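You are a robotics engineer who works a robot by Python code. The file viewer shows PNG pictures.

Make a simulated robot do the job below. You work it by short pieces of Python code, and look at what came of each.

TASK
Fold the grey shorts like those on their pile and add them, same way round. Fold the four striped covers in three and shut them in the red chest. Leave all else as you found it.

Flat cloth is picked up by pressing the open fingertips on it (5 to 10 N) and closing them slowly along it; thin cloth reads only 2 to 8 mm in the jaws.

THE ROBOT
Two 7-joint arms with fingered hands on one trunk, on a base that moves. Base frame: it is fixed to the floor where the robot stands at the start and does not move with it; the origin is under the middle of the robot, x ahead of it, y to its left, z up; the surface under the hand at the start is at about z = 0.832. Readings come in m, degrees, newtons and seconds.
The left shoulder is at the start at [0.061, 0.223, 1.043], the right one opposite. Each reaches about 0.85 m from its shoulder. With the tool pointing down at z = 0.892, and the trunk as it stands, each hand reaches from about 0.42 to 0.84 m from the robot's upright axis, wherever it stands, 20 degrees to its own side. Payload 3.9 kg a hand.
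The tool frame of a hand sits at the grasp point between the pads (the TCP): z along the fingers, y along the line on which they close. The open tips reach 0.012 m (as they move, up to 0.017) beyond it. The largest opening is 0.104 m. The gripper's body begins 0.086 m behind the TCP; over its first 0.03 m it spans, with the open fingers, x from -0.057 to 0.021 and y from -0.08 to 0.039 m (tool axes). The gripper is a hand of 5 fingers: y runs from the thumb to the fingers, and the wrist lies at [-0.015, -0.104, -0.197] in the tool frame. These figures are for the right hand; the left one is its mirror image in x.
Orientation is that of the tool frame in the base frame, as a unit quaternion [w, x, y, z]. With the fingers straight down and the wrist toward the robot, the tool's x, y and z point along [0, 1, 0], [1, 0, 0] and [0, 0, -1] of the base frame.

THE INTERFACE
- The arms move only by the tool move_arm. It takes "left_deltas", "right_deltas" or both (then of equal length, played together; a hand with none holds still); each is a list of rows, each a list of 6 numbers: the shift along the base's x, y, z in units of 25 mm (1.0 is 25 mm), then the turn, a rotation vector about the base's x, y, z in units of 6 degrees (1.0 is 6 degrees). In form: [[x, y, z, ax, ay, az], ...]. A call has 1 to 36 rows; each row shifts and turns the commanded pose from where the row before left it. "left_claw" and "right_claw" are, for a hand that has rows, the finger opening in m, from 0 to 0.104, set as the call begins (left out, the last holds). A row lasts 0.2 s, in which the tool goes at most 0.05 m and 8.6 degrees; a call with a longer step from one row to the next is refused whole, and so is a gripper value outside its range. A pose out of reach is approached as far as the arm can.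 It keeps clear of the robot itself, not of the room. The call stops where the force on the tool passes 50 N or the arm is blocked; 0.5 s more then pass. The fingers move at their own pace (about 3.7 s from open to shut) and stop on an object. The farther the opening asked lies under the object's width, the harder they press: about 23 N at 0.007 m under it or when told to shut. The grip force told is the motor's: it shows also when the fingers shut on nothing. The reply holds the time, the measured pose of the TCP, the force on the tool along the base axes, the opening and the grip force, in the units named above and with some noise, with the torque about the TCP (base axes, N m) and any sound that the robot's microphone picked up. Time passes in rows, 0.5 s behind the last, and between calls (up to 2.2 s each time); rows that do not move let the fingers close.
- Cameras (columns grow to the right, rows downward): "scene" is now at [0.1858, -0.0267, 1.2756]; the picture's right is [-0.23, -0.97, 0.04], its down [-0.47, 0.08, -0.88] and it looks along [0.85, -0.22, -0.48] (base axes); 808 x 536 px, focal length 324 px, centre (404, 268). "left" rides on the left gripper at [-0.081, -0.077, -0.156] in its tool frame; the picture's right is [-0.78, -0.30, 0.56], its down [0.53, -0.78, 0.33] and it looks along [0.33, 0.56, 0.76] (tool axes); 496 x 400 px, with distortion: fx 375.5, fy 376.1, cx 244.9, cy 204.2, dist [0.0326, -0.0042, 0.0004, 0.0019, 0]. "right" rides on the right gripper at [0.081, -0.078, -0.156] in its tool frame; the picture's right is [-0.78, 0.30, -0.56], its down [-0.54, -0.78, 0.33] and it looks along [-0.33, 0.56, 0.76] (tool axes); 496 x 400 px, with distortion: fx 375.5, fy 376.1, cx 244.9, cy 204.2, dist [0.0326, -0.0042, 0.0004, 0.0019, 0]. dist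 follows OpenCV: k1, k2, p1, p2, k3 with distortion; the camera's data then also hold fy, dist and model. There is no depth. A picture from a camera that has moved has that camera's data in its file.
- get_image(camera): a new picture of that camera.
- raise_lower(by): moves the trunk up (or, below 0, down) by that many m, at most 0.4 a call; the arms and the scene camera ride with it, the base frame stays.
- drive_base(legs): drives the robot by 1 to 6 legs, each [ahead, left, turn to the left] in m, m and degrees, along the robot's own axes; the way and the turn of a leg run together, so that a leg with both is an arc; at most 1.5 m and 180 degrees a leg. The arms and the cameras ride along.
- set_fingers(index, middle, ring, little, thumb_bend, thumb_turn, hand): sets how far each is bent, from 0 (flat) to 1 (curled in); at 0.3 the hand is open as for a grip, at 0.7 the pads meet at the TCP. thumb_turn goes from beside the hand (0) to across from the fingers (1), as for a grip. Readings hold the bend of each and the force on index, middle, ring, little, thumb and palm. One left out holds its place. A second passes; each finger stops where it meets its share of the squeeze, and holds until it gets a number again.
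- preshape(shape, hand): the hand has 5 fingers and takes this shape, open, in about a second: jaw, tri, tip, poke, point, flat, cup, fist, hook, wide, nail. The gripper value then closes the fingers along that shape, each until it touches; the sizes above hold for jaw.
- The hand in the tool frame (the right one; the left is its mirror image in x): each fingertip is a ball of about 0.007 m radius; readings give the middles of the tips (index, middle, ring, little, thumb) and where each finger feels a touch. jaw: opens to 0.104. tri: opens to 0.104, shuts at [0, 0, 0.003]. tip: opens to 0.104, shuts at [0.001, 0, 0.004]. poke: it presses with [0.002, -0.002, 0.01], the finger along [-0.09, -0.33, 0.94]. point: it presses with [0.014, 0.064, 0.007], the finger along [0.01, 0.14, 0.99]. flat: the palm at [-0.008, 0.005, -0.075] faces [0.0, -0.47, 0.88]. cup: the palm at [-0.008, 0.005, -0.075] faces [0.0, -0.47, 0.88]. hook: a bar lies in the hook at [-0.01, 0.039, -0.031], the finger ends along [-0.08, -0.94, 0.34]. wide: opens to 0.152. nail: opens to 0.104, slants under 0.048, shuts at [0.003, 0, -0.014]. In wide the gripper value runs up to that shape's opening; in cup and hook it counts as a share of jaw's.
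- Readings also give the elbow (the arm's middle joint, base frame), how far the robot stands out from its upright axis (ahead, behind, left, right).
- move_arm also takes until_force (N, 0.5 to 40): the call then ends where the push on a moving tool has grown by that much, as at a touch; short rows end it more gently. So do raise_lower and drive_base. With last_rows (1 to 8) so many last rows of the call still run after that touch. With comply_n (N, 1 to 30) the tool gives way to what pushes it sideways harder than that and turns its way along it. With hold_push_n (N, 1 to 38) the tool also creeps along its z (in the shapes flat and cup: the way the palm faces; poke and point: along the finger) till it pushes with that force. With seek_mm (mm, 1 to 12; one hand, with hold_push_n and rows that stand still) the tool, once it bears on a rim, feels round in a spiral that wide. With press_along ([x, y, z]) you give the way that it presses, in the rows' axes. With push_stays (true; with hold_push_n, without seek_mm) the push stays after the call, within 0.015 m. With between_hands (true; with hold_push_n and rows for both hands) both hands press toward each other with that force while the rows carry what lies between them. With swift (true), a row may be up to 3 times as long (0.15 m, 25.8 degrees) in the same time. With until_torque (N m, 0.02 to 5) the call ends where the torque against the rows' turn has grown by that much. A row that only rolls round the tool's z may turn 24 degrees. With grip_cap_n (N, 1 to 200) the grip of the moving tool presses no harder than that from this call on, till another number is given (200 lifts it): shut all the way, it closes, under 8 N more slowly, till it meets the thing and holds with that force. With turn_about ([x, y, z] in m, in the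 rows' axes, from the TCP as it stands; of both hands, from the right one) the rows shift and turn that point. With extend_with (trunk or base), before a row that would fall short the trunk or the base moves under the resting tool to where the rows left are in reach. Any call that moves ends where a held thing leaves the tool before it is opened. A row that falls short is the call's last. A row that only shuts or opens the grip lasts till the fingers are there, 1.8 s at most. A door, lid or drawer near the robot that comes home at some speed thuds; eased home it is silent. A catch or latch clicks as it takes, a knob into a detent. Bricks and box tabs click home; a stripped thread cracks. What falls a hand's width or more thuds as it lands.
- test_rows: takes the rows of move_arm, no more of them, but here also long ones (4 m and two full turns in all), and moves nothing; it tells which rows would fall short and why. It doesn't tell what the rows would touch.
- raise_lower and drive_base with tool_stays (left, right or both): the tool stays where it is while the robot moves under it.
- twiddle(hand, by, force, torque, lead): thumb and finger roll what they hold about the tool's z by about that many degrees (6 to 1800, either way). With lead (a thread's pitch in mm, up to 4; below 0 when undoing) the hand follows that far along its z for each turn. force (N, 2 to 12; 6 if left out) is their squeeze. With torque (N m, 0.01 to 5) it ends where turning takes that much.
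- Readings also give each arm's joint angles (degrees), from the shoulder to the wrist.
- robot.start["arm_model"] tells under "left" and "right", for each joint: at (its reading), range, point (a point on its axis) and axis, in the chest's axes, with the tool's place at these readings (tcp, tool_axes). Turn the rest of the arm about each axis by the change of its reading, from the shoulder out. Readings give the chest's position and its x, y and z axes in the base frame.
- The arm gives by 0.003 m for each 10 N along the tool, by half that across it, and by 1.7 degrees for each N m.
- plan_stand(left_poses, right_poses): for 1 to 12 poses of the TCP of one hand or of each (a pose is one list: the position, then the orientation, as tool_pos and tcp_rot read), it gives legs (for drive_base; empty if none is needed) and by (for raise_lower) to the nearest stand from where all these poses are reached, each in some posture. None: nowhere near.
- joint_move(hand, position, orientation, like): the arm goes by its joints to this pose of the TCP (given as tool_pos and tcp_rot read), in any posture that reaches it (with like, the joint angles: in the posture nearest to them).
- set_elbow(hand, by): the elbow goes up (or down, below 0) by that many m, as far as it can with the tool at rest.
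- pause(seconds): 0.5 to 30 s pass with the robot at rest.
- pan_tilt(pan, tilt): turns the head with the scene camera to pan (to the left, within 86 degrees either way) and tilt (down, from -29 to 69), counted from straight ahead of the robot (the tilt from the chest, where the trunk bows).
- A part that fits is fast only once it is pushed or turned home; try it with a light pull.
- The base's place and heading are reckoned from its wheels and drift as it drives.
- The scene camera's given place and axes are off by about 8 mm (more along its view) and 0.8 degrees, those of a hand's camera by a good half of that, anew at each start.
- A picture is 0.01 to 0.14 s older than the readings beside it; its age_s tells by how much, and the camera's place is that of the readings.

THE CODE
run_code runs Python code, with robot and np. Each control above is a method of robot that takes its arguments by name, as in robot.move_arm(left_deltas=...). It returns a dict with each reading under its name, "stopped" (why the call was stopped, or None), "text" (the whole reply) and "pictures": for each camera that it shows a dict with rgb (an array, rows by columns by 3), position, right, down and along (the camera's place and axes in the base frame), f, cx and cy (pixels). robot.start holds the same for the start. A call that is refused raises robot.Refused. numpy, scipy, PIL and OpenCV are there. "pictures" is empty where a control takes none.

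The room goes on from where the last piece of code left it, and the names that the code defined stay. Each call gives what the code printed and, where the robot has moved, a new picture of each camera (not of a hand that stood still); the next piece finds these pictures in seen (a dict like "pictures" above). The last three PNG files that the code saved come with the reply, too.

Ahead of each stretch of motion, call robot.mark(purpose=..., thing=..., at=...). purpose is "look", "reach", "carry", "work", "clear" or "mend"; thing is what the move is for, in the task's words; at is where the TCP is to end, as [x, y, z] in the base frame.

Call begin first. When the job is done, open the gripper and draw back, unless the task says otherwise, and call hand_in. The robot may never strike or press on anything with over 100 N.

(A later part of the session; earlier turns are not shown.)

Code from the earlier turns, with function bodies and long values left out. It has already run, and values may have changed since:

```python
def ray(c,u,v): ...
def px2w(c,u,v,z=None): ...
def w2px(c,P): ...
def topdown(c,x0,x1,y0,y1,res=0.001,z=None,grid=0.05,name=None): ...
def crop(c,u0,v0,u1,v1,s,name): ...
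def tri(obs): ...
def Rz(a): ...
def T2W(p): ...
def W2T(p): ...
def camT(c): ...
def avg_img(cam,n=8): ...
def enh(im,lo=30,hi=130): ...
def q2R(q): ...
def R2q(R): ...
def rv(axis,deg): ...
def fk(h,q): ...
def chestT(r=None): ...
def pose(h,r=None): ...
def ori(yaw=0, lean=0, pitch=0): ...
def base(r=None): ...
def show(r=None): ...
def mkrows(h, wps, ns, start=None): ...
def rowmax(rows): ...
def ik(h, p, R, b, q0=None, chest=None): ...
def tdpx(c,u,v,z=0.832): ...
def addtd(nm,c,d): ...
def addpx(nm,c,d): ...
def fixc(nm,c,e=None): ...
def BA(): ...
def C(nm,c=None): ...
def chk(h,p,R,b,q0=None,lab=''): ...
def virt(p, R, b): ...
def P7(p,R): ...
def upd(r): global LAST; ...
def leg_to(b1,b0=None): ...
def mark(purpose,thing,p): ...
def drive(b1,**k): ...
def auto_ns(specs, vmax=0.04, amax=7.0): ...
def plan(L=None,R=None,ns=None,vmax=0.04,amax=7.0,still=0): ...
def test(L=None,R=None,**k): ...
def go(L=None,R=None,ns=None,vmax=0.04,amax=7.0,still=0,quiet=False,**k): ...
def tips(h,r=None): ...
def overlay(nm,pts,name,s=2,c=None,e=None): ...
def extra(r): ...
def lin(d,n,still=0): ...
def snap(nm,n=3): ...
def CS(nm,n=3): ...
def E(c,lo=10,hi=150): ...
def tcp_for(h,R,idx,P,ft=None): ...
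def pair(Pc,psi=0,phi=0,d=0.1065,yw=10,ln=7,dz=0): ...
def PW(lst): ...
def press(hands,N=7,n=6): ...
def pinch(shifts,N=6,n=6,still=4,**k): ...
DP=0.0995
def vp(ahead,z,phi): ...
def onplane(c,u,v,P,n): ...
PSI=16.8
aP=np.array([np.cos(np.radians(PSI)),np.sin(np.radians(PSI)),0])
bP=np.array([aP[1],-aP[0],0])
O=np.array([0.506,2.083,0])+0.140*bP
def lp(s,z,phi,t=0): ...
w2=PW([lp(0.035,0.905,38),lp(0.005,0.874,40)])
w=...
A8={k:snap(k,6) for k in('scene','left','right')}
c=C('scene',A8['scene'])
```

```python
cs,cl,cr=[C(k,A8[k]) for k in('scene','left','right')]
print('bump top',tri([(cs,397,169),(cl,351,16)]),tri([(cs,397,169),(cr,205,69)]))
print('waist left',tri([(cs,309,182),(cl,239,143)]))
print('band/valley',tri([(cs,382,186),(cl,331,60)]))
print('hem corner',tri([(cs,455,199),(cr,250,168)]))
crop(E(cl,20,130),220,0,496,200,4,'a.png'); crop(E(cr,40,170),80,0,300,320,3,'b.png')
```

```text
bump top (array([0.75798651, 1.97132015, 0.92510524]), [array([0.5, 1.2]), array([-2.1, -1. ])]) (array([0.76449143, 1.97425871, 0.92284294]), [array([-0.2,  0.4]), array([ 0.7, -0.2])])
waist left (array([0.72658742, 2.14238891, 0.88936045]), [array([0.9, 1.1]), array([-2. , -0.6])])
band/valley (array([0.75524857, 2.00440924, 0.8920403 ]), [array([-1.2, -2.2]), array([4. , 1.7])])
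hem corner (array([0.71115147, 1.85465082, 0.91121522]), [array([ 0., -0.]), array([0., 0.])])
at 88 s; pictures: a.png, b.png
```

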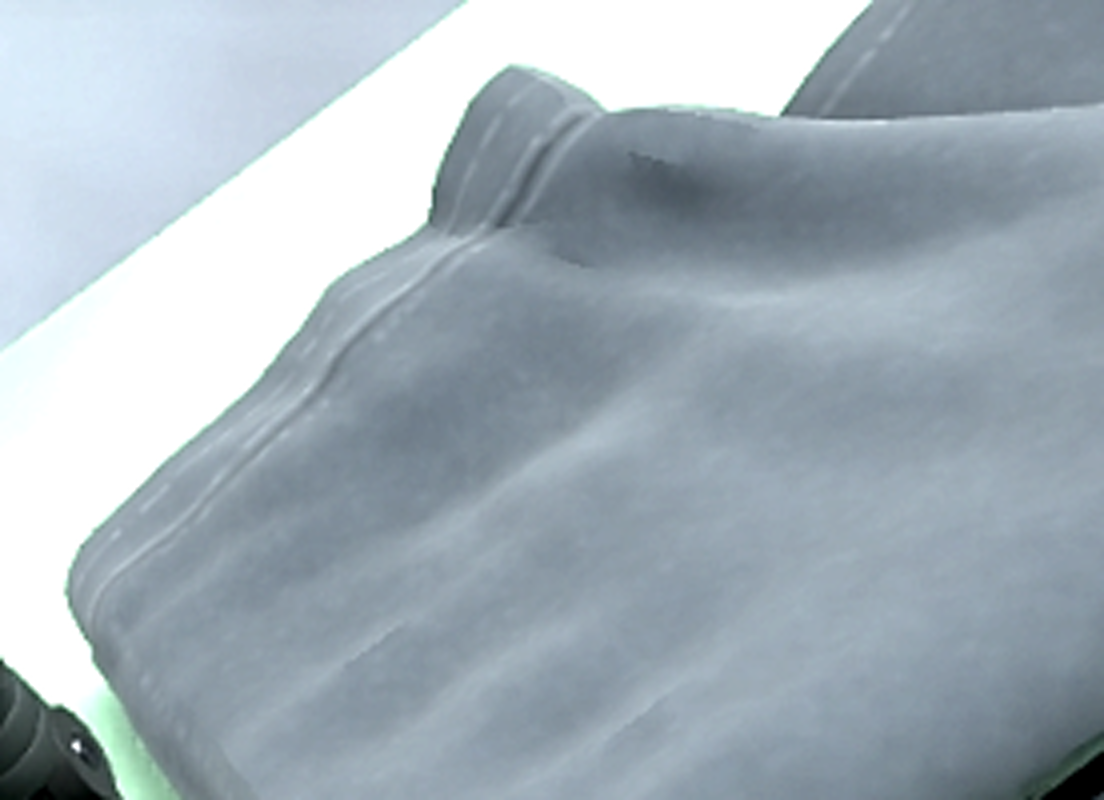

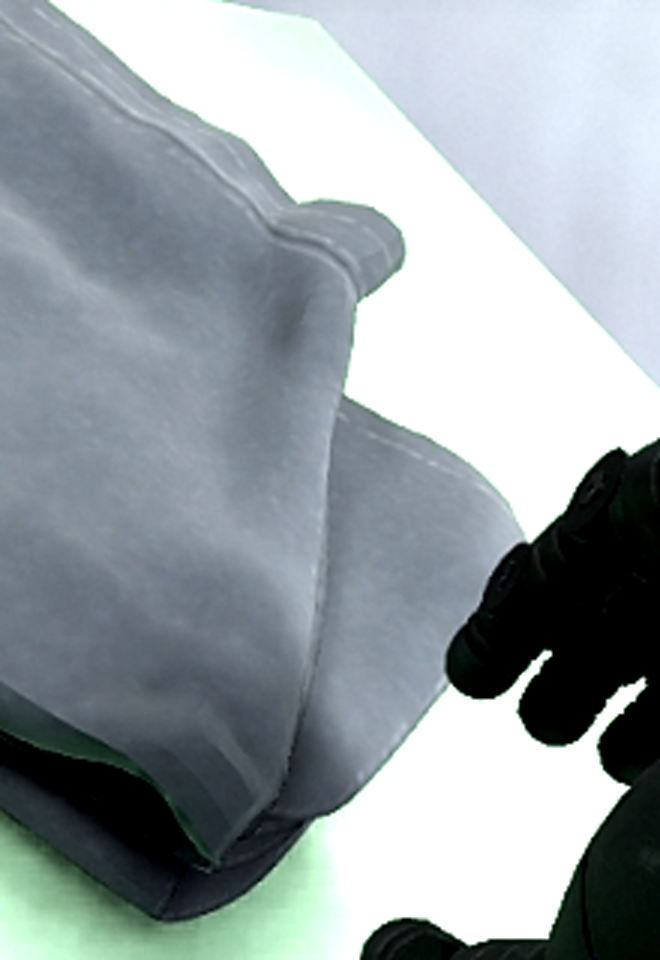

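```python
def PP(s,t,z): return O+s*aP+t*bP+[0,0,z]
Rr=ori(PSI+75,-30,17)
w1=[(PP(0.12,0.20,0.945),ori(PSI+70,-27,17))]
w2=[(tcp_for('right',Rr,4,PP(0.195,t,z)),Rr) for t,z in [(0.06,0.955),(-0.02,0.93),(-0.02,0.881),(0.06,0.879),(0.17,0.872),(0.2,0.93)]]
test(R=w1+w2)
mark('mend','grey shorts',w1[0][0])
go(R=w1)
cr=CS('right',6); crop(E(cr,30,170),0,0,496,400,2,'a.png')
```

```text
TEST every row is in reach
right fingertips at the last pose, as now bent (base frame): [[1.42, 1.44, 0.939], [1.434, 1.435, 0.948], [1.445, 1.43, 0.959], [1.451, 1.426, 0.977], [1.414, 1.386, 0.929]]
t 90.5 stopped None base [ 0.037  1.798 16.7  ]
  left [0.4608 2.08   0.9587] y [0.94 0.1  0.33] z [ 0.33 -0.02 -0.94] F [ 0.2 -0.5 -0.2] w 0.0402 gf 0.0 ff [0.0, 0.0, 0.0, 0.1, 0.1, 0.1] elb [0.13 2.34 1.09] q [113.9, 59.4, -89.2, 136.1, 51.3, -70.5, 75.2]
  right [0.7193 1.7926 0.944 ] y [-0.08  0.96  0.26] z [ 0.45  0.27 -0.85] F [-0.2  0.2  0.3] w 0.0384 gf 0.1 ff [0.0, 0.1, 0.1, 0.1, 0.0, 0.1] elb [0.44 1.43 1.02] q [92.0, 50.9, -68.0, 84.7, 105.4, -50.4, -57.6]
  >> ["right joints allow a turn about the tool's z of: [200.0, -130.0]"]
at 91 s; pictures: scene, right, a.png
```

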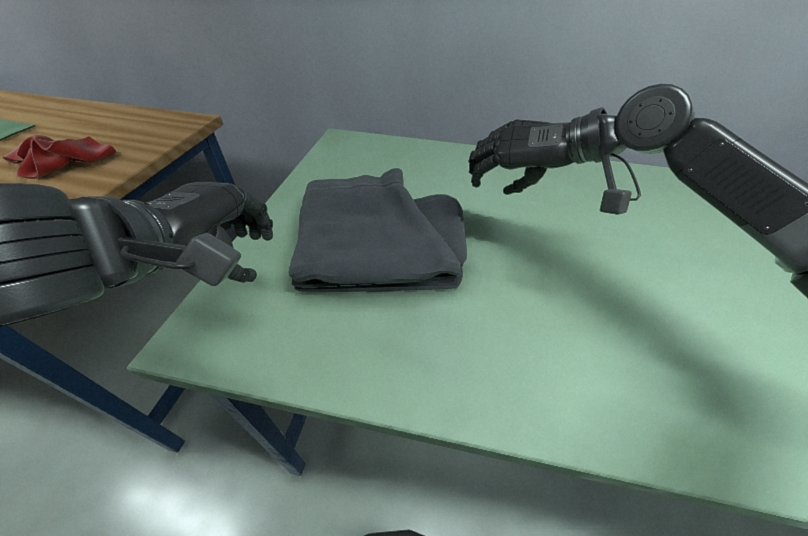

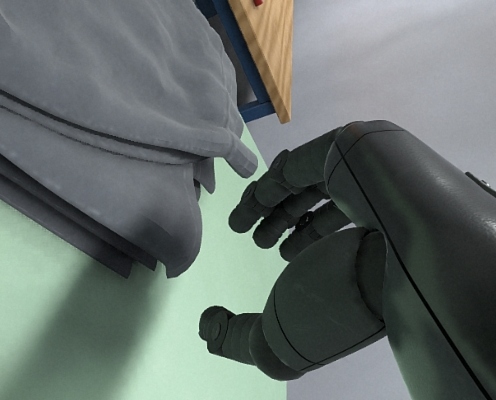

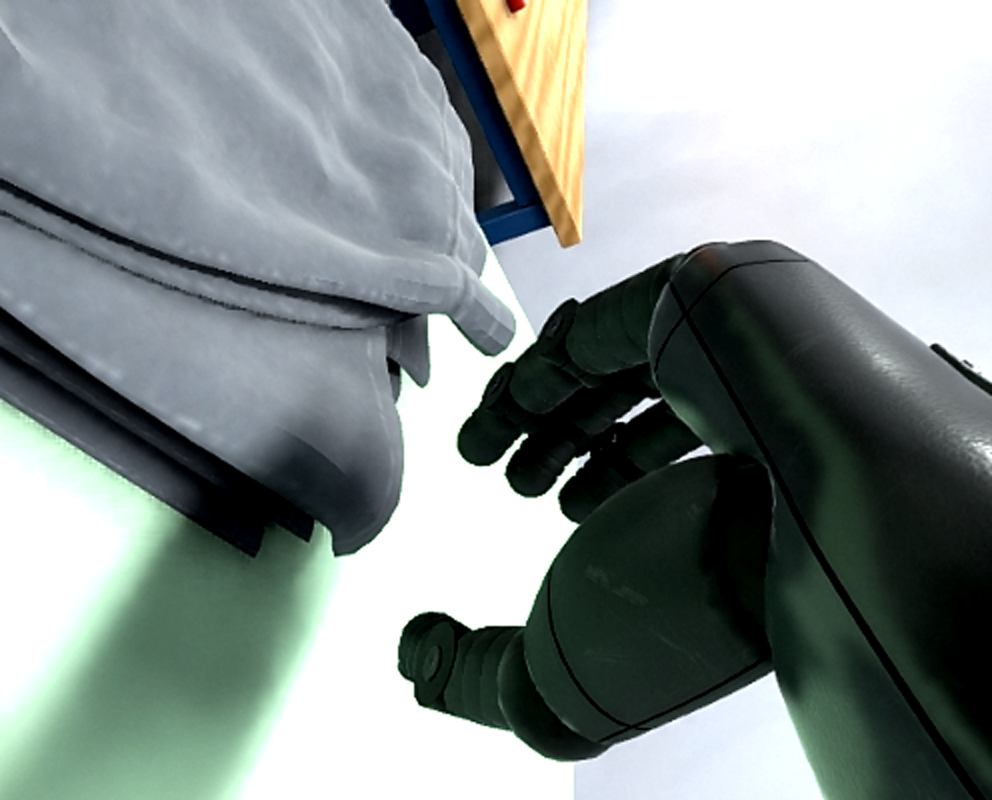

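```python
show()
A9={k:snap(k,6) for k in('scene','right')}
cr9=C('right',A9['right']); cs9=C('scene',A9['scene']); cr8=C('right',A8['right'])
crop(E(cr9,40,170),100,100,290,300,5,'a.png')
def rel(P): return np.round([(P-O)@aP,(P-O)@bP,P[2]],3)
for n,o in dict(tip=[(cr9,255,166),(cr8,213,78),(cs9,399,169)],band=[(cr9,227,156),(cr8,198,100),(cs9,403,186)]).items():
    P,e=tri(o); print(n,rel(P),e)
```

```text
t 90.5 stopped None base [ 0.037  1.798 16.7  ]
  left [0.4608 2.08   0.9587] y [0.94 0.1  0.33] z [ 0.33 -0.02 -0.94] F [ 0.2 -0.5 -0.2] w 0.0402 gf 0.0 ff [0.0, 0.0, 0.0, 0.1, 0.1, 0.1] elb [0.13 2.34 1.09] q [113.9, 59.4, -89.2, 136.1, 51.3, -70.5, 75.2]
  right [0.7193 1.7926 0.944 ] y [-0.08  0.96  0.26] z [ 0.45  0.27 -0.85] F [-0.2  0.2  0.3] w 0.0384 gf 0.1 ff [0.0, 0.1, 0.1, 0.1, 0.0, 0.1] elb [0.44 1.43 1.02] q [92.0, 50.9, -68.0, 84.7, 105.4, -50.4, -57.6]
tip [0.236 0.046 0.911] [array([0.9, 0.5]), array([-1.9, -0.4]), array([ 0.7, -0. ])]
band [0.202 0.051 0.895] [array([-1.3,  0.2]), array([-1. , -0.6]), array([ 0.5, -0.7])]
at 91 s; pictures: a.png
```

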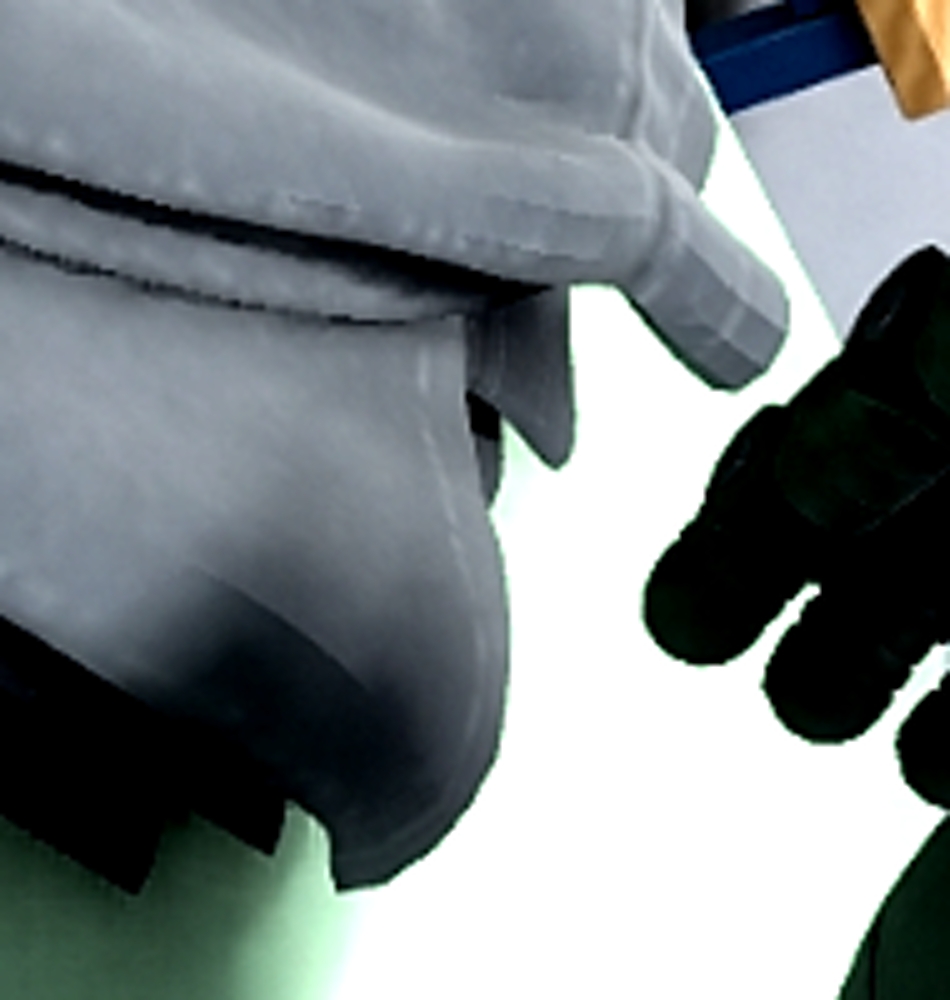

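```python
Rr=ori(PSI+75,-30,17)
w2=[(tcp_for('right',Rr,4,PP(0.212,t,z)),Rr) for t,z in [(0.06,0.955),(-0.012,0.925),(-0.012,0.882),(0.085,0.880),(0.13,0.93)]]
w2.append((PP(0.10,0.2,0.96),ori(PSI+60,-22,17)))
test(R=w2,ns=[4,3,3,8,3,4])
mark('mend','grey shorts',w2[3][0])
go(R=w2,ns=[4,3,3,8,3,4])
c=CS('scene',6); crop(E(c,10,120),260,140,500,320,5,'b.png')
```

```text
TEST every row is in reach
right fingertips at the last pose, as now bent (base frame): [[1.328, 1.421, 0.962], [1.341, 1.411, 0.969], [1.351, 1.403, 0.978], [1.358, 1.396, 0.995], [1.307, 1.371, 0.95]]
t 96.6 stopped None base [ 0.037  1.798 16.7  ]
  left [0.461  2.0803 0.9584] y [0.94 0.1  0.33] z [ 0.34 -0.02 -0.94] F [ 0.3 -0.5 -0.2] w 0.0402 gf 0.1 ff [0.0, 0.1, 0.0, 0.0, 0.0, 0.0] elb [0.13 2.34 1.09] q [113.7, 59.4, -89.4, 136.0, 51.1, -70.3, 75.2]
  right [0.6993 1.7867 0.9602] y [0.11 0.96 0.27] z [ 0.42  0.2  -0.88] F [0.1 0.1 0.3] w 0.0398 gf 0.0 ff [0.1, 0.0, 0.1, 0.0, 0.0, 0.1] elb [0.43 1.42 1.03] q [95.9, 54.4, -71.4, 93.4, 95.4, -48.2, -35.1]
  >> ["right joints allow a turn about the tool's z of: [180.0, -140.0]"]
at 97 s; pictures: scene, right, b.png
```

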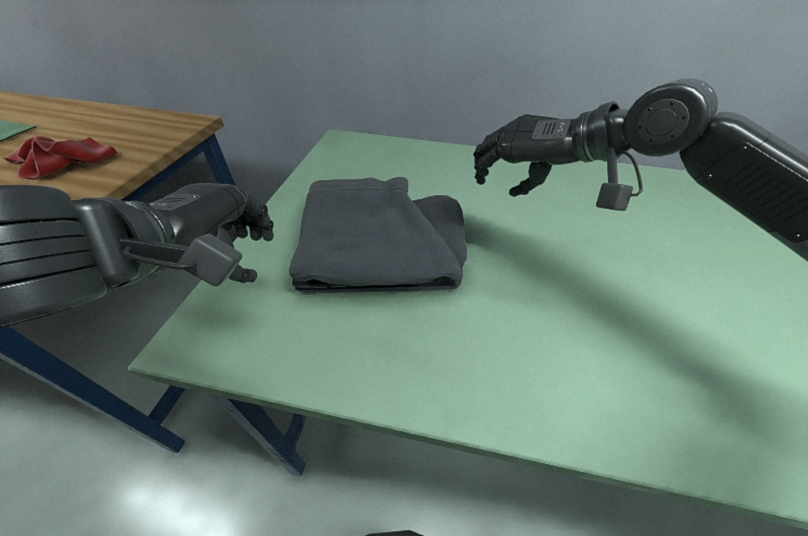

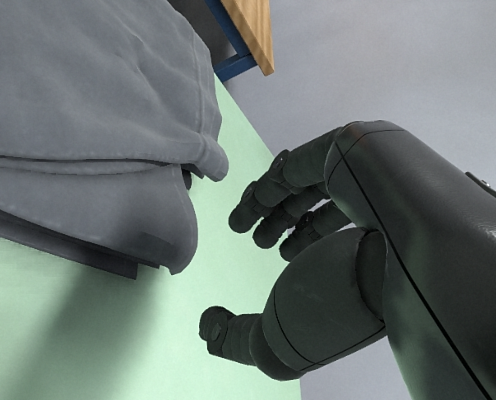

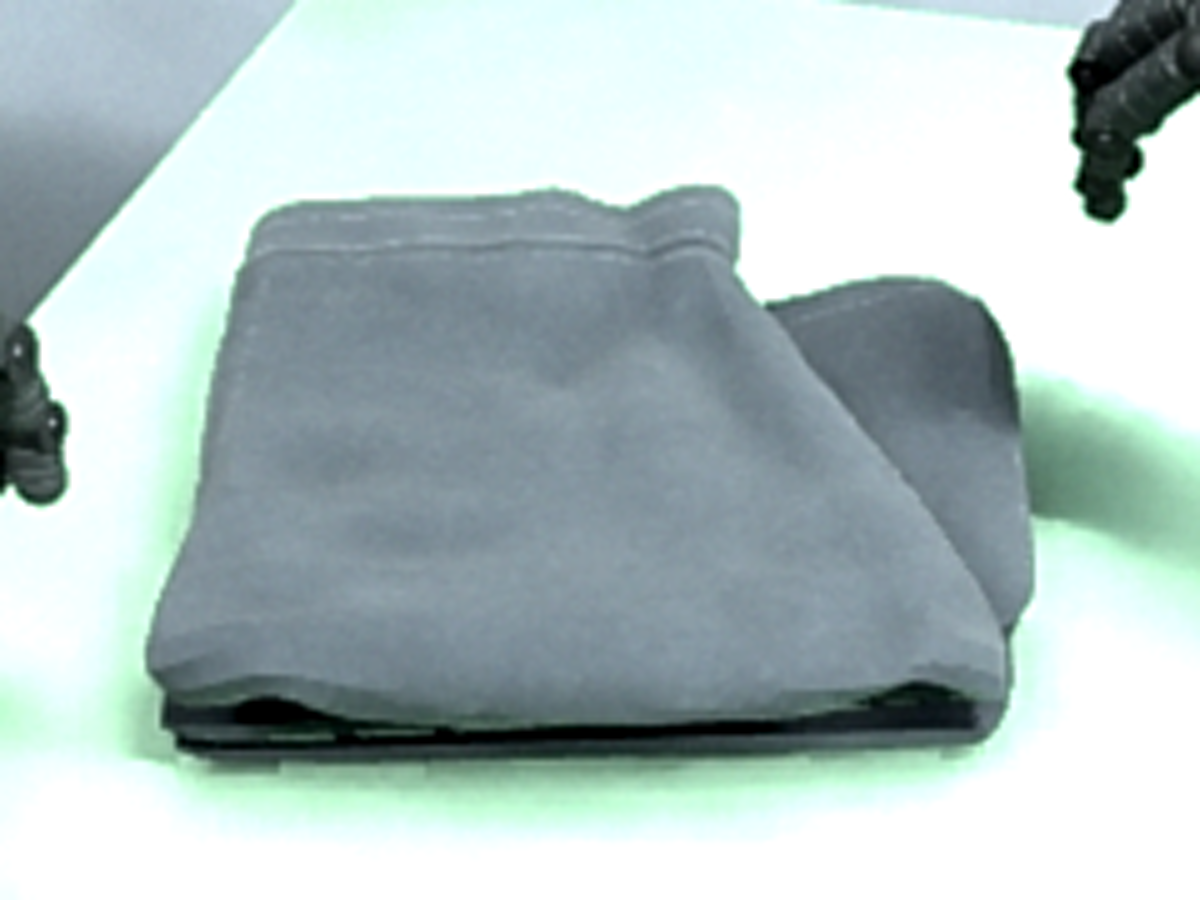

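```python
QL=[100,40,-90,100,110,-70,-30]; QR=[92,50,-70,85,100,-50,-55]
for b in [(-0.04,0.74,12),(0.0,0.72,15),(-0.06,0.70,15)]:
    print(b)
    for v,z,pl,pr in [(0.875,0.833,0,0),(0.75,1.0,0,0),(0.89,0.85,20,-20),(0.73,0.833,0,0),(0.73,1.1,0,0)]:
        chk('left',[0.395,v,z],ori(-90,0,pl),b,QL,lab='%.2f %.2f'%(v,z)); chk('right',[0.605,v,z],ori(90,-8,pr),b,QR,lab='%.2f %.2f'%(v,z))
```

```text
(-0.04, 0.74, 12)
0.88 0.83 left [ 91.  36. -80. 100. 108. -67. -43.] err 0.000 0.0 elb [0.21 1.2  1.  ] wr [0.41 0.98 1.03] ext 0.437
0.88 0.83 right [ 92.  14. -75.  56.  95. -63. -44.] err 0.000 0.0 elb [0.39 0.54 1.  ] wr [0.59 0.77 1.03] ext 0.576
0.75 1.00 left [110.  15. -75.  89. 115. -74. -25.] err 0.000 0.0 elb [0.27 1.1  1.1 ] wr [0.41 0.85 1.2 ] ext 0.478
0.75 1.00 right [107.  29. -72.  63. 106. -80. -45.] err 0.000 0.0 elb [0.38 0.46 1.09] wr [0.59 0.65 1.2 ] ext 0.559
0.89 0.85 left [ 78.  42. -66.  97. 121. -66. -58.] err 0.000 0.0 elb [0.16 1.22 0.95] wr [0.41 1.06 1.  ] ext 0.446
0.89 0.85 right [101.  -4. -82.  33.  89. -77. -43.] err 0.000 0.0 elb [0.38 0.65 1.05] wr [0.59 0.86 1.07] ext 0.615
0.73 0.83 left [ 93.  15. -84.  94. 100. -61. -27.] err 0.000 0.0 elb [0.27 1.1  1.01] wr [0.41 0.83 1.03] ext 0.458
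0.73 0.83 right [ 89.  36. -73.  72. 100. -66. -50.] err 0.000 0.0 elb [0.37 0.42 1.  ] wr [0.59 0.63 1.03] ext 0.534
0.73 1.10 left [120.   8. -70.  75. 121. -83. -25.] err 0.000 0.0 elb [0.27 1.06 1.16] wr [0.41 0.83 1.3 ] ext 0.524
0.73 1.10 right [118.  24. -71.  48. 109. -91. -48.] err 0.000 0.0 elb [0.37 0.48 1.14] wr [0.59 0.63 1.3 ] ext 0.591
(0.0, 0.72, 15)
0.88 0.83 left [ 91.  39. -81. 106. 108. -67. -42.] err 0.000 0.0 elb [0.21 1.2  1.  ] wr [0.41 0.98 1.03] ext 0.410
0.88 0.83 right [ 92.  21. -78.  71.  90. -60. -31.] err 0.000 0.0 elb [0.44 0.51 1.  ] wr [0.59 0.77 1.03] ext 0.537
0.75 1.00 left [110.  18. -74.  97. 116. -73. -22.] err 0.000 0.0 elb [0.28 1.11 1.1 ] wr [0.41 0.85 1.2 ] ext 0.448
0.75 1.00 right [107.  36. -73.  78. 105. -77. -34.] err 0.000 0.0 elb [0.43 0.42 1.08] wr [0.59 0.65 1.2 ] ext 0.515
0.89 0.85 left [ 77.  45. -66. 103. 122. -65. -59.] err 0.000 0.0 elb [0.16 1.22 0.95] wr [0.41 1.06 1.  ] ext 0.424
0.89 0.85 right [101.   5. -85.  53.  89. -75. -28.] err 0.000 0.0 elb [0.44 0.6  1.05] wr [0.59 0.86 1.07] ext 0.581
0.73 0.83 left [ 93.  17. -85. 103.  98. -60. -23.] err 0.000 0.0 elb [0.29 1.11 1.01] wr [0.41 0.83 1.03] ext 0.426
0.73 0.83 right [ 89.  43. -74.  86.  97. -62. -39.] err 0.000 0.0 elb [0.41 0.38 1.  ] wr [0.59 0.63 1.03] ext 0.487
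0.73 1.10 left [120.  11. -69.  84. 123. -82. -22.] err 0.000 0.0 elb [0.28 1.07 1.16] wr [0.41 0.83 1.3 ] ext 0.496
0.73 1.10 right [118.  33. -72.  66. 110. -87. -36.] err 0.000 0.0 elb [0.42 0.44 1.14] wr [0.59 0.63 1.3 ] ext 0.549
(-0.06, 0.7, 15)
0.88 0.83 left [ 91.  33. -79.  91. 111. -72. -52.] err 0.000 0.0 elb [0.17 1.16 1.  ] wr [0.41 0.98 1.03] ext 0.471
0.88 0.83 right [ 93.   9. -74.  44.  95. -63. -48.] err 0.000 0.0 elb [0.38 0.56 1.01] wr [0.59 0.77 1.03] ext 0.599
0.75 1.00 left [109.  15. -74.  83. 117. -78. -33.] err 0.000 0.0 elb [0.23 1.08 1.1 ] wr [0.41 0.85 1.2 ] ext 0.500
0.75 1.00 right [108.  26. -72.  56. 104. -80. -46.] err 0.000 0.0 elb [0.38 0.46 1.09] wr [0.59 0.65 1.2 ] ext 0.576
0.89 0.85 left [ 79.  38. -65.  87. 123. -73. -65.] err 0.000 0.0 elb [0.14 1.18 0.95] wr [0.41 1.06 1.  ] ext 0.486
0.89 0.85 right [102. -15. -77.   7.  86. -76. -54.] err 0.007 1.0 elb [0.33 0.68 1.06] wr [0.58 0.85 1.07] ext 0.631
0.73 0.83 left [ 93.  15. -83.  89. 104. -64. -36.] err 0.000 0.0 elb [0.23 1.08 1.  ] wr [0.41 0.83 1.03] ext 0.479
0.73 0.83 right [ 90.  33. -73.  66.  99. -66. -50.] err 0.000 0.0 elb [0.37 0.42 1.  ] wr [0.59 0.63 1.03] ext 0.550
0.73 1.10 left [119.   7. -70.  69. 123. -86. -33.] err 0.000 0.0 elb [0.23 1.03 1.16] wr [0.41 0.83 1.3 ] ext 0.543
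0.73 1.10 right [119.  20. -71.  40. 107. -91. -50.] err 0.000 0.0 elb [0.37 0.49 1.15] wr [0.59 0.63 1.3 ] ext 0.606
at 97 s; pictures: none, as the robot has not moved
```

```python
mark('reach','blue striped cover',[0.44,0.97,0.96])
drive((0.0,0.72,14)); show()
A10={k:snap(k,5) for k in('scene','left','right')}
topdown(C('scene',A10['scene']),0.3,1.0,0.2,1.1,res=0.0008,z=0.824,grid=0.05,name='a.png')
```

```text
t 102.0 stopped None base [-9.00e-03  7.10e-01  1.45e+01]
  left [0.4219 0.9725 0.9589] y [0.94 0.06 0.33] z [ 0.33 -0.03 -0.94] F [ 0.2 -0.6 -0.3] w 0.0402 gf 0.0 ff [0.1, 0.0, 0.0, 0.0, 0.0, 0.0] elb [0.1  1.25 1.09] q [113.7, 59.4, -89.4, 135.9, 51.1, -70.3, 75.2]
  right [0.6495 0.6704 0.9601] y [0.15 0.95 0.28] z [ 0.43  0.19 -0.88] F [-0.1 -0.  -0.2] w 0.0398 gf 0.1 ff [0.0, 0.0, 0.0, 0.0, 0.0, 0.0] elb [0.37 0.31 1.03] q [95.9, 54.3, -71.4, 93.2, 95.5, -48.3, -35.2]
at 102 s; pictures: scene, right, left, a.png
```

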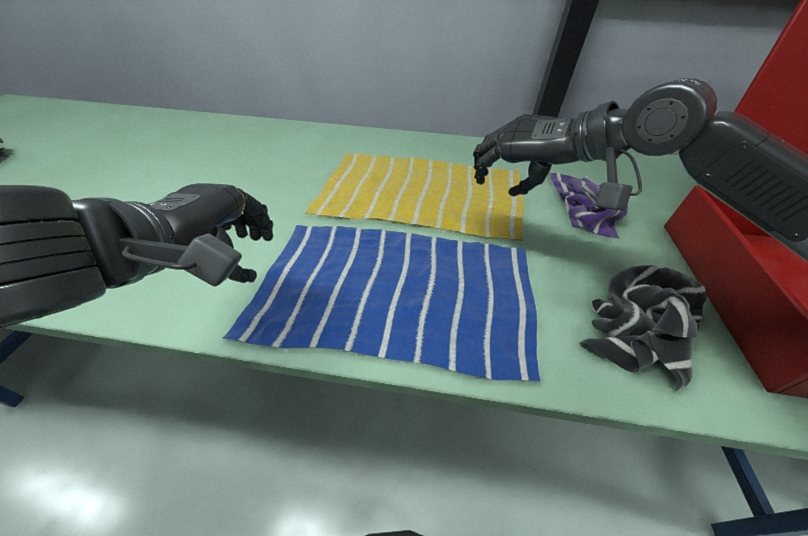

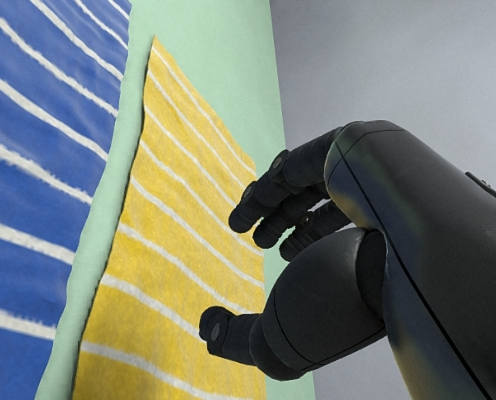

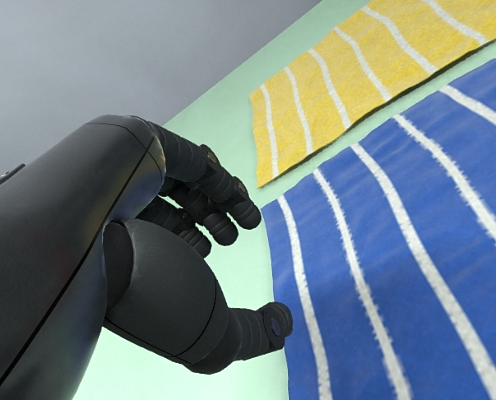

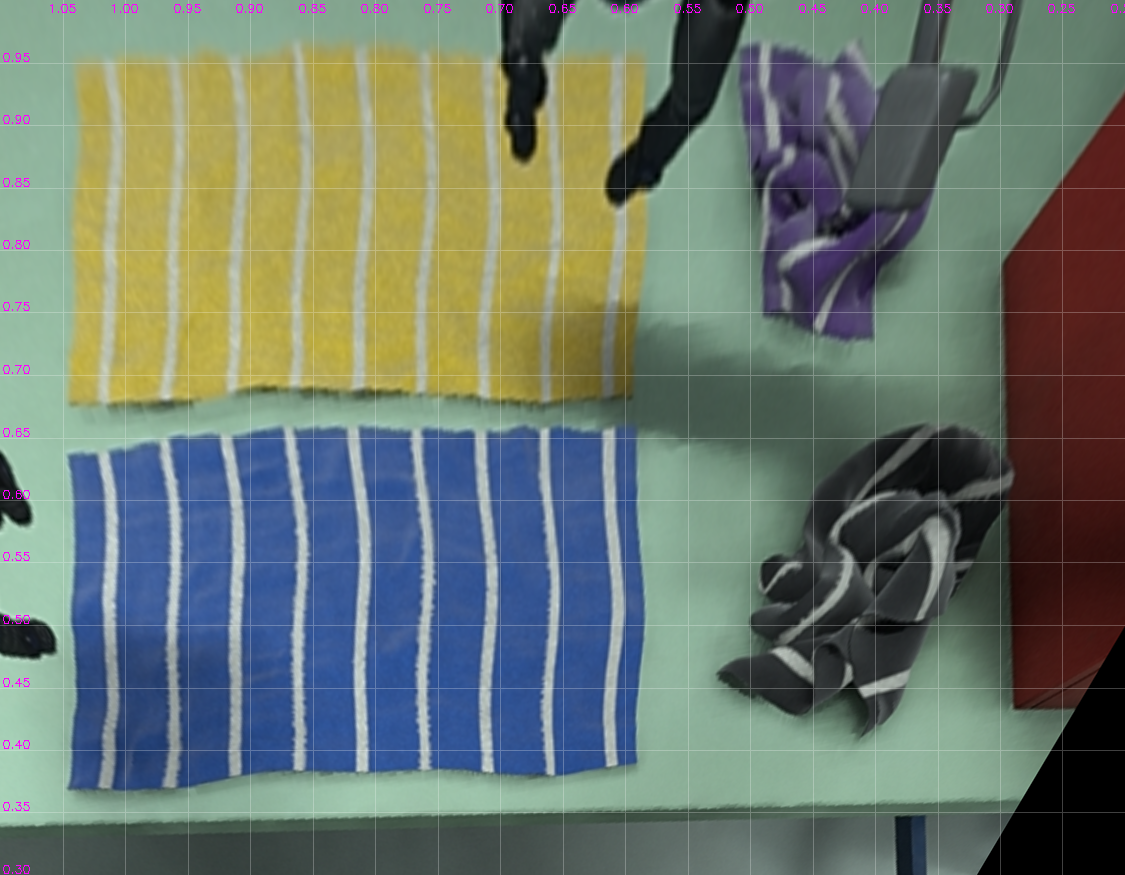

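```python
def duo(v,z,un,uf,p=0,lr=-5,ll=0,dv=0):
    # left hand near, right hand far, closing across the table; p>0: tips trail to the right
    return ([un,v+dv,z],ori(-90,ll,p)),([uf,v-dv,z],ori(90,lr,-p))
def DW(lst):
    a=[duo(*x) if isinstance(x,tuple) else duo(**x) for x in lst]; return dict(L=[x[0] for x in a],R=[x[1] for x in a])
un,uf=0.408,0.622; v1=0.886
w=DW([(v1,0.875,un,uf),(v1,0.838,un,uf)])
w2=DW([(v1-0.02,0.87,un,uf),(v1-0.13,1.0,un,uf),(v1-0.05,0.92,un,uf,8),(v1+0.025,0.85,un,uf,15)])
test(L=w['L']+w2['L'],R=w['R']+w2['R'])
mark('reach','blue striped cover',[un,v1,0.833])
go(**w,left_claw=0.045,right_claw=0.045)
press(['left','right'],7,6)
mark('work','blue striped cover',[un,v1,0.833])
pinch({'left':[0,0,0],'right':[0,0,0]},N=7,n=6,still=3)
```

```text
TEST every row is in reach
left fingertips at the last pose, as now bent (base frame): [[0.705, 0.671, 0.852], [0.72, 0.663, 0.853], [0.736, 0.659, 0.856], [0.75, 0.654, 0.869], [0.73, 0.718, 0.839]]
right fingertips at the last pose, as now bent (base frame): [[0.923, 0.638, 0.839], [0.939, 0.632, 0.84], [0.954, 0.627, 0.845], [0.97, 0.626, 0.858], [0.908, 0.587, 0.854]]
t 106.0 stopped None base [-9.00e-03  7.10e-01  1.46e+01]
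  left [0.4081 0.8881 0.8365] y [ 0. -1.  0.] z [ 0. -0. -1.] F [-0.1 -0.1  0. ] w 0.0442 gf 0.0 ff [0.0, 0.0, 0.0, 0.0, 0.1, 0.1] elb [0.2  1.2  1.03] q [97.7, 40.7, -88.2, 101.4, 115.6, -64.5, -49.8]
  right [0.6223 0.8876 0.8379] y [ 0.  1. -0.] z [ 0.09 -0.   -1.  ] F [0.3 0.3 0.3] w 0.0438 gf 0.0 ff [0.0, 0.0, 0.0, 0.0, 0.1, 0.0] elb [0.43 0.54 1.02] q [94.8, 11.3, -79.1, 53.2, 98.3, -61.9, -40.2]
  >> ["left joints allow a turn about the tool's z of: [140.0, -190.0]", "right joints allow a turn about the tool's z of: [140.0, -20.0]"]
t 107.4 stopped None base [-9.00e-03  7.10e-01  1.46e+01]
  left [0.408  0.888  0.8321] y [ 0.01 -1.    0.01] z [ 0.   -0.01 -1.  ] F [-0.6  0.9  8.3] w 0.0448 gf 0.1 ff [0.1, 0.0, 0.0, 0.1, 0.2, 0.0] elb [0.2  1.2  1.03] q [97.0, 40.6, -88.3, 101.1, 115.2, -64.1, -50.2]
  right [0.6223 0.8876 0.8326] y [0.   1.   0.01] z [ 0.09  0.01 -1.  ] F [0.1 0.  7.4] w 0.0442 gf 0.1 ff [5.4, 0.0, 0.0, 0.0, 0.0, 0.1] elb [0.43 0.55 1.01] q [93.9, 11.2, -78.8, 52.8, 98.2, -61.2, -40.9]
  >> ['left_mean force: [0.0, 0.31, 4.44]', 'right_mean force: [0.24, 0.05, 3.74]', 'right_touch: [[0.0102, 0.0314, 0.0126], -, -, -, -]']
t 111.6 stopped None base [-9.00e-03  7.10e-01  1.46e+01]
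  left [0.4088 0.8881 0.8333] y [ 0.   -1.    0.01] z [ 0.   -0.01 -1.  ] F [ 0.8 -0.2  7.4] w 0.0 gf 23.2 ff [0.0, 0.0, 0.0, 0.0, 0.0, 0.0] elb [0.2  1.2  1.03] q [97.0, 40.5, -88.0, 100.9, 115.3, -64.4, -50.3]
  right [0.6216 0.8881 0.8342] y [0. 1. 0.] z [ 0.09  0.   -1.  ] F [-1.9  1.1  6.5] w 0.0 gf 22.9 ff [0.1, 0.1, 0.1, 0.1, 0.1, 0.1] elb [0.43 0.55 1.01] q [94.2, 11.1, -78.8, 52.8, 98.1, -61.5, -40.7]
  >> ['left_mean force: [0.93, 0.04, 7.12]', 'right_mean force: [-1.33, 1.45, 7.33]']
at 112 s; pictures: scene, right, left
```

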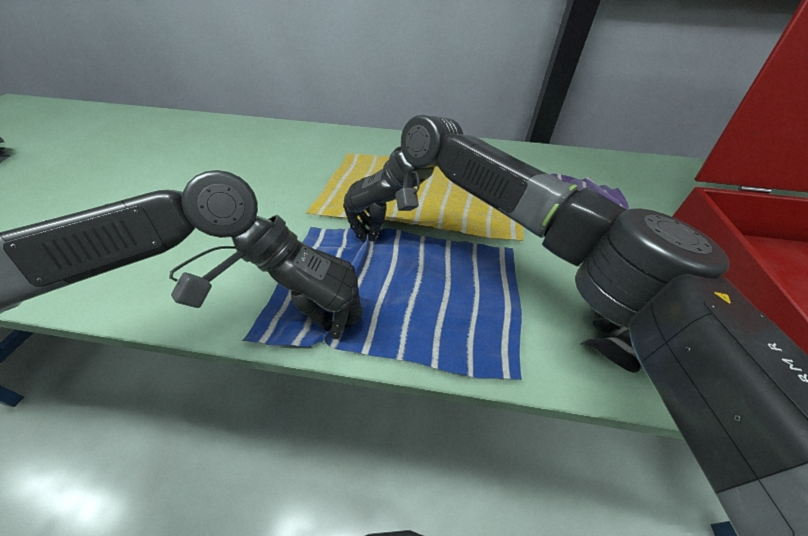

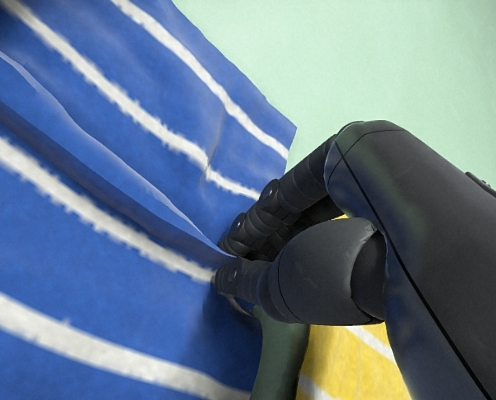

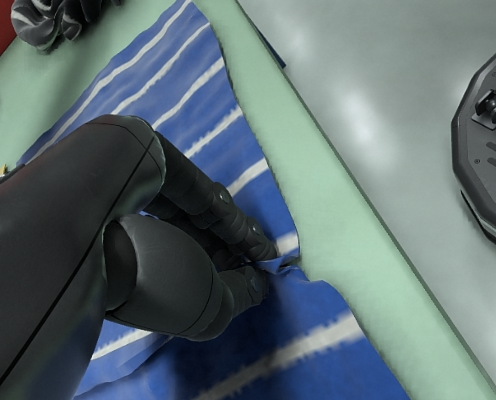

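```python
mark('work','blue striped cover',[un,0.785,0.995])
go(**DW([(v1-0.015,0.872,un+0.001,uf-0.001),(0.785,0.995,un+0.001,uf-0.001)]),ns=[3,6],still=1)
```

```text
t 114.1 stopped None base [-9.00e-03  7.10e-01  1.46e+01]
  left [0.4093 0.7853 0.9914] y [-0.   -1.   -0.01] z [-0.    0.01 -1.  ] F [ 1.9 -0.3 -0.1] w 0.0 gf 23.2 ff [0.1, 0.1, 0.1, 0.0, 0.0, 0.1] elb [0.25 1.13 1.12] q [113.8, 24.5, -81.3, 94.8, 123.3, -71.8, -32.8]
  right [0.622  0.7841 0.9911] y [ 0.  1. -0.] z [ 0.09 -0.   -1.  ] F [-1.6  0.3  0. ] w 0.0 gf 23.3 ff [0.0, 0.0, 0.0, 0.0, 0.1, 0.0] elb [0.43 0.47 1.08] q [106.9, 24.7, -72.3, 62.5, 104.3, -78.4, -37.7]
  >> ["left joints allow a turn about the tool's z of: [120.0, -210.0]", "right joints allow a turn about the tool's z of: [170.0, -30.0]"]
at 114 s; pictures: scene, right, left
```

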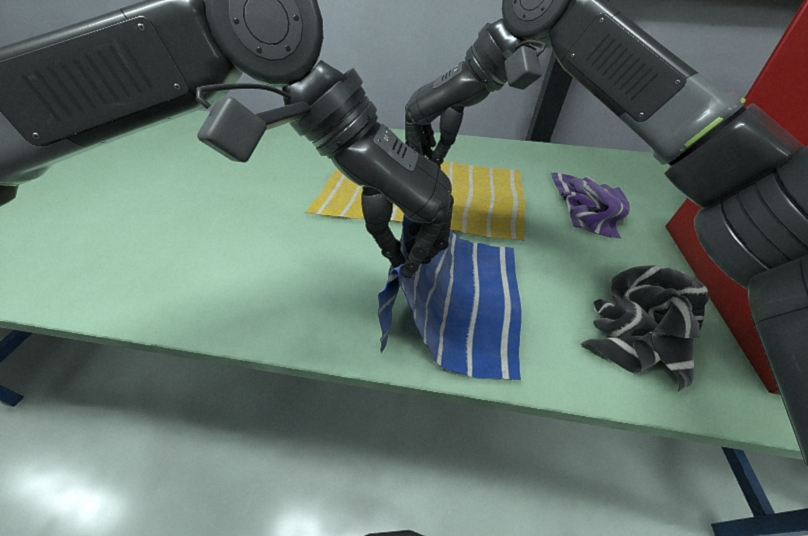

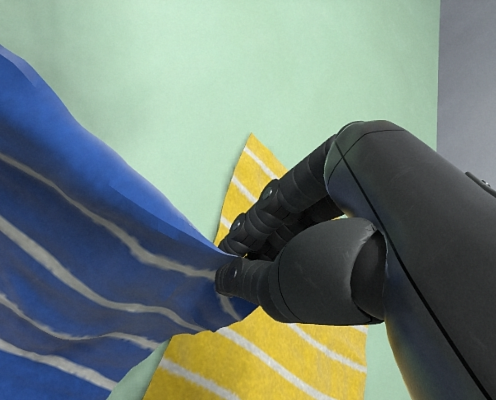

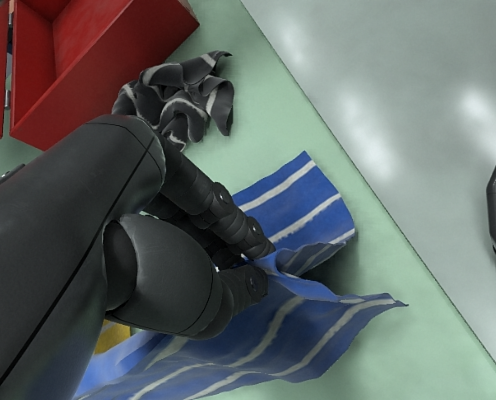

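```python
cs,cl=C('scene'),C('left')
print('flap near corner',tri([(cs,381,353),(cl,409,305)]))
print('B near corner',tri([(cs,521,380),(cl,305,151)]))
print('flap mid edge', px2w(cl,300,382,0.838),px2w(cl,200,396,0.838))
topdown(cs,0.3,0.75,0.5,1.0,res=0.0006,z=0.824,grid=0.05,name='a.png')
```

```text
flap near corner (array([0.37048775, 0.8069587 , 0.86114374]), [array([ 0.8, -0.5]), array([1.8, 0.7])])
B near corner (array([0.38599985, 0.61819789, 0.82706874]), [array([ 0.6, -0.7]), array([1.2, 0.2])])
flap mid edge [0.48237323 0.81743489 0.838     ] [0.5874034  0.79127024 0.838     ]
at 114 s; pictures: a.png
```

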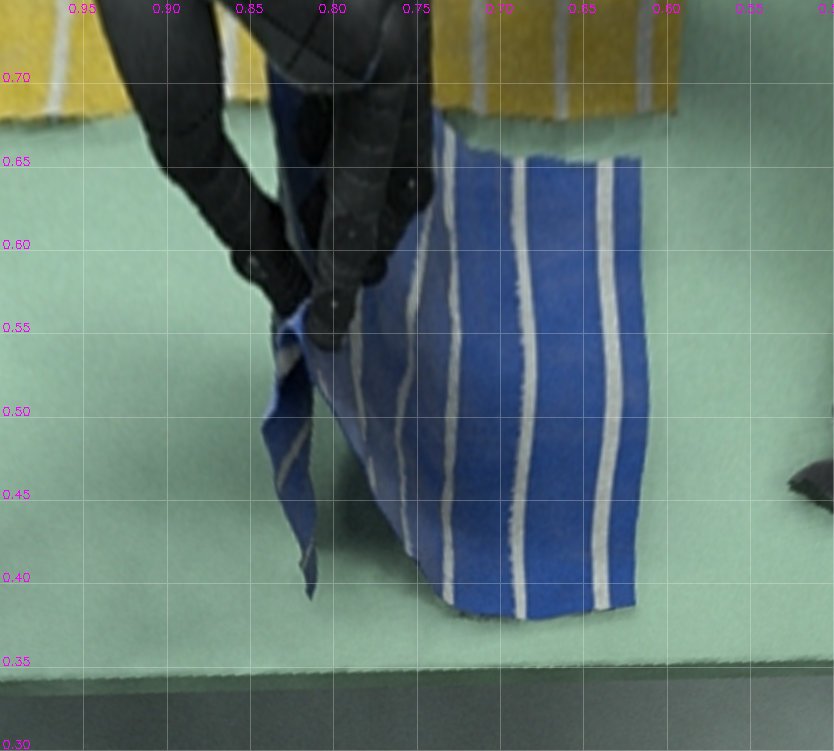

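```python
a_,b_=un+0.001,uf-0.001
w=DW([(0.770,0.973,a_,b_,2,-6),(0.802,0.935,a_,b_,5,-8),(0.875,0.873,a_,b_,11,-13),(0.935,0.843,a_,b_,15,-16)])
test(**w,ns=[2,3,5,5])
mark('work','blue striped cover',[a_,0.935,0.843])
go(**w,ns=[2,3,5,5])
A11={k:snap(k,3) for k in('scene','left','right')}
mark('clear','blue striped cover',[a_,0.93,0.90])
go(**DW([(0.942,0.846,a_,b_,15,-16),(0.948,0.86,a_,b_,15,-16),(0.92,0.905,a_,b_,8,-12)]),ns=[4,2,3],left_claw=0.045,right_claw=0.045)
topdown(CS('scene'),0.3,0.75,0.55,1.05,res=0.0006,z=0.826,grid=0.05,name='a.png')
```

```text
TEST every row is in reach
left fingertips at the last pose, as now bent (base frame): [[0.721, 0.711, 0.839], [0.737, 0.704, 0.84], [0.754, 0.702, 0.842], [0.768, 0.699, 0.855], [0.734, 0.718, 0.839]]
right fingertips at the last pose, as now bent (base frame): [[0.925, 0.642, 0.835], [0.937, 0.633, 0.84], [0.951, 0.624, 0.85], [0.963, 0.625, 0.866], [0.924, 0.629, 0.841]]
t 118.1 stopped None base [-9.00e-03  7.10e-01  1.46e+01]
  left [0.4078 0.9355 0.8432] y [-0.   -0.96  0.27] z [ 0.01 -0.27 -0.96] F [ 1.8 -0.6  1.4] w 0.0 gf 22.9 ff [0.1, 0.1, 0.0, 0.0, 0.0, 0.0] elb [0.15 1.22 1.  ] q [87.0, 49.4, -78.0, 95.7, 128.7, -67.8, -68.1]
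  right [0.6197 0.9362 0.8433] y [ 0.07  0.97 -0.25] z [ 0.26 -0.26 -0.93] F [-1.9  0.2  0.3] w 0.0 gf 23.3 ff [0.1, 0.0, 0.1, 0.0, 0.0, 0.0] elb [0.41 0.63 1.05] q [100.1, -4.2, -86.0, 42.3, 84.6, -66.0, -32.0]
  >> ["left joints allow a turn about the tool's z of: [130.0, -210.0]", "right joints allow a turn about the tool's z of: [90.0, -10.0]"]
t 121.1 stopped None base [-9.00e-03  7.10e-01  1.46e+01]
  left [0.4094 0.9186 0.9045] y [ 0.   -0.99  0.14] z [-0.   -0.14 -0.99] F [-0.1 -0.1  0. ] w 0.0458 gf 0.0 ff [0.0, 0.0, 0.0, 0.0, 0.0, 0.0] elb [0.17 1.21 1.04] q [97.7, 45.6, -78.7, 97.7, 125.6, -72.3, -55.2]
  right [0.6224 0.9193 0.9049] y [ 0.03  0.99 -0.14] z [ 0.21 -0.14 -0.97] F [-0.1  0.4  0.4] w 0.0456 gf 0.0 ff [0.0, 0.0, 0.0, 0.1, 0.0, 0.0] elb [0.42 0.6  1.06] q [103.0, 1.9, -78.4, 46.6, 89.5, -69.6, -34.6]
  >> ["left joints allow a turn about the tool's z of: [130.0, -240.0]", "right joints allow a turn about the tool's z of: [110.0, -10.0]"]
at 121 s; pictures: scene, right, left, a.png
```

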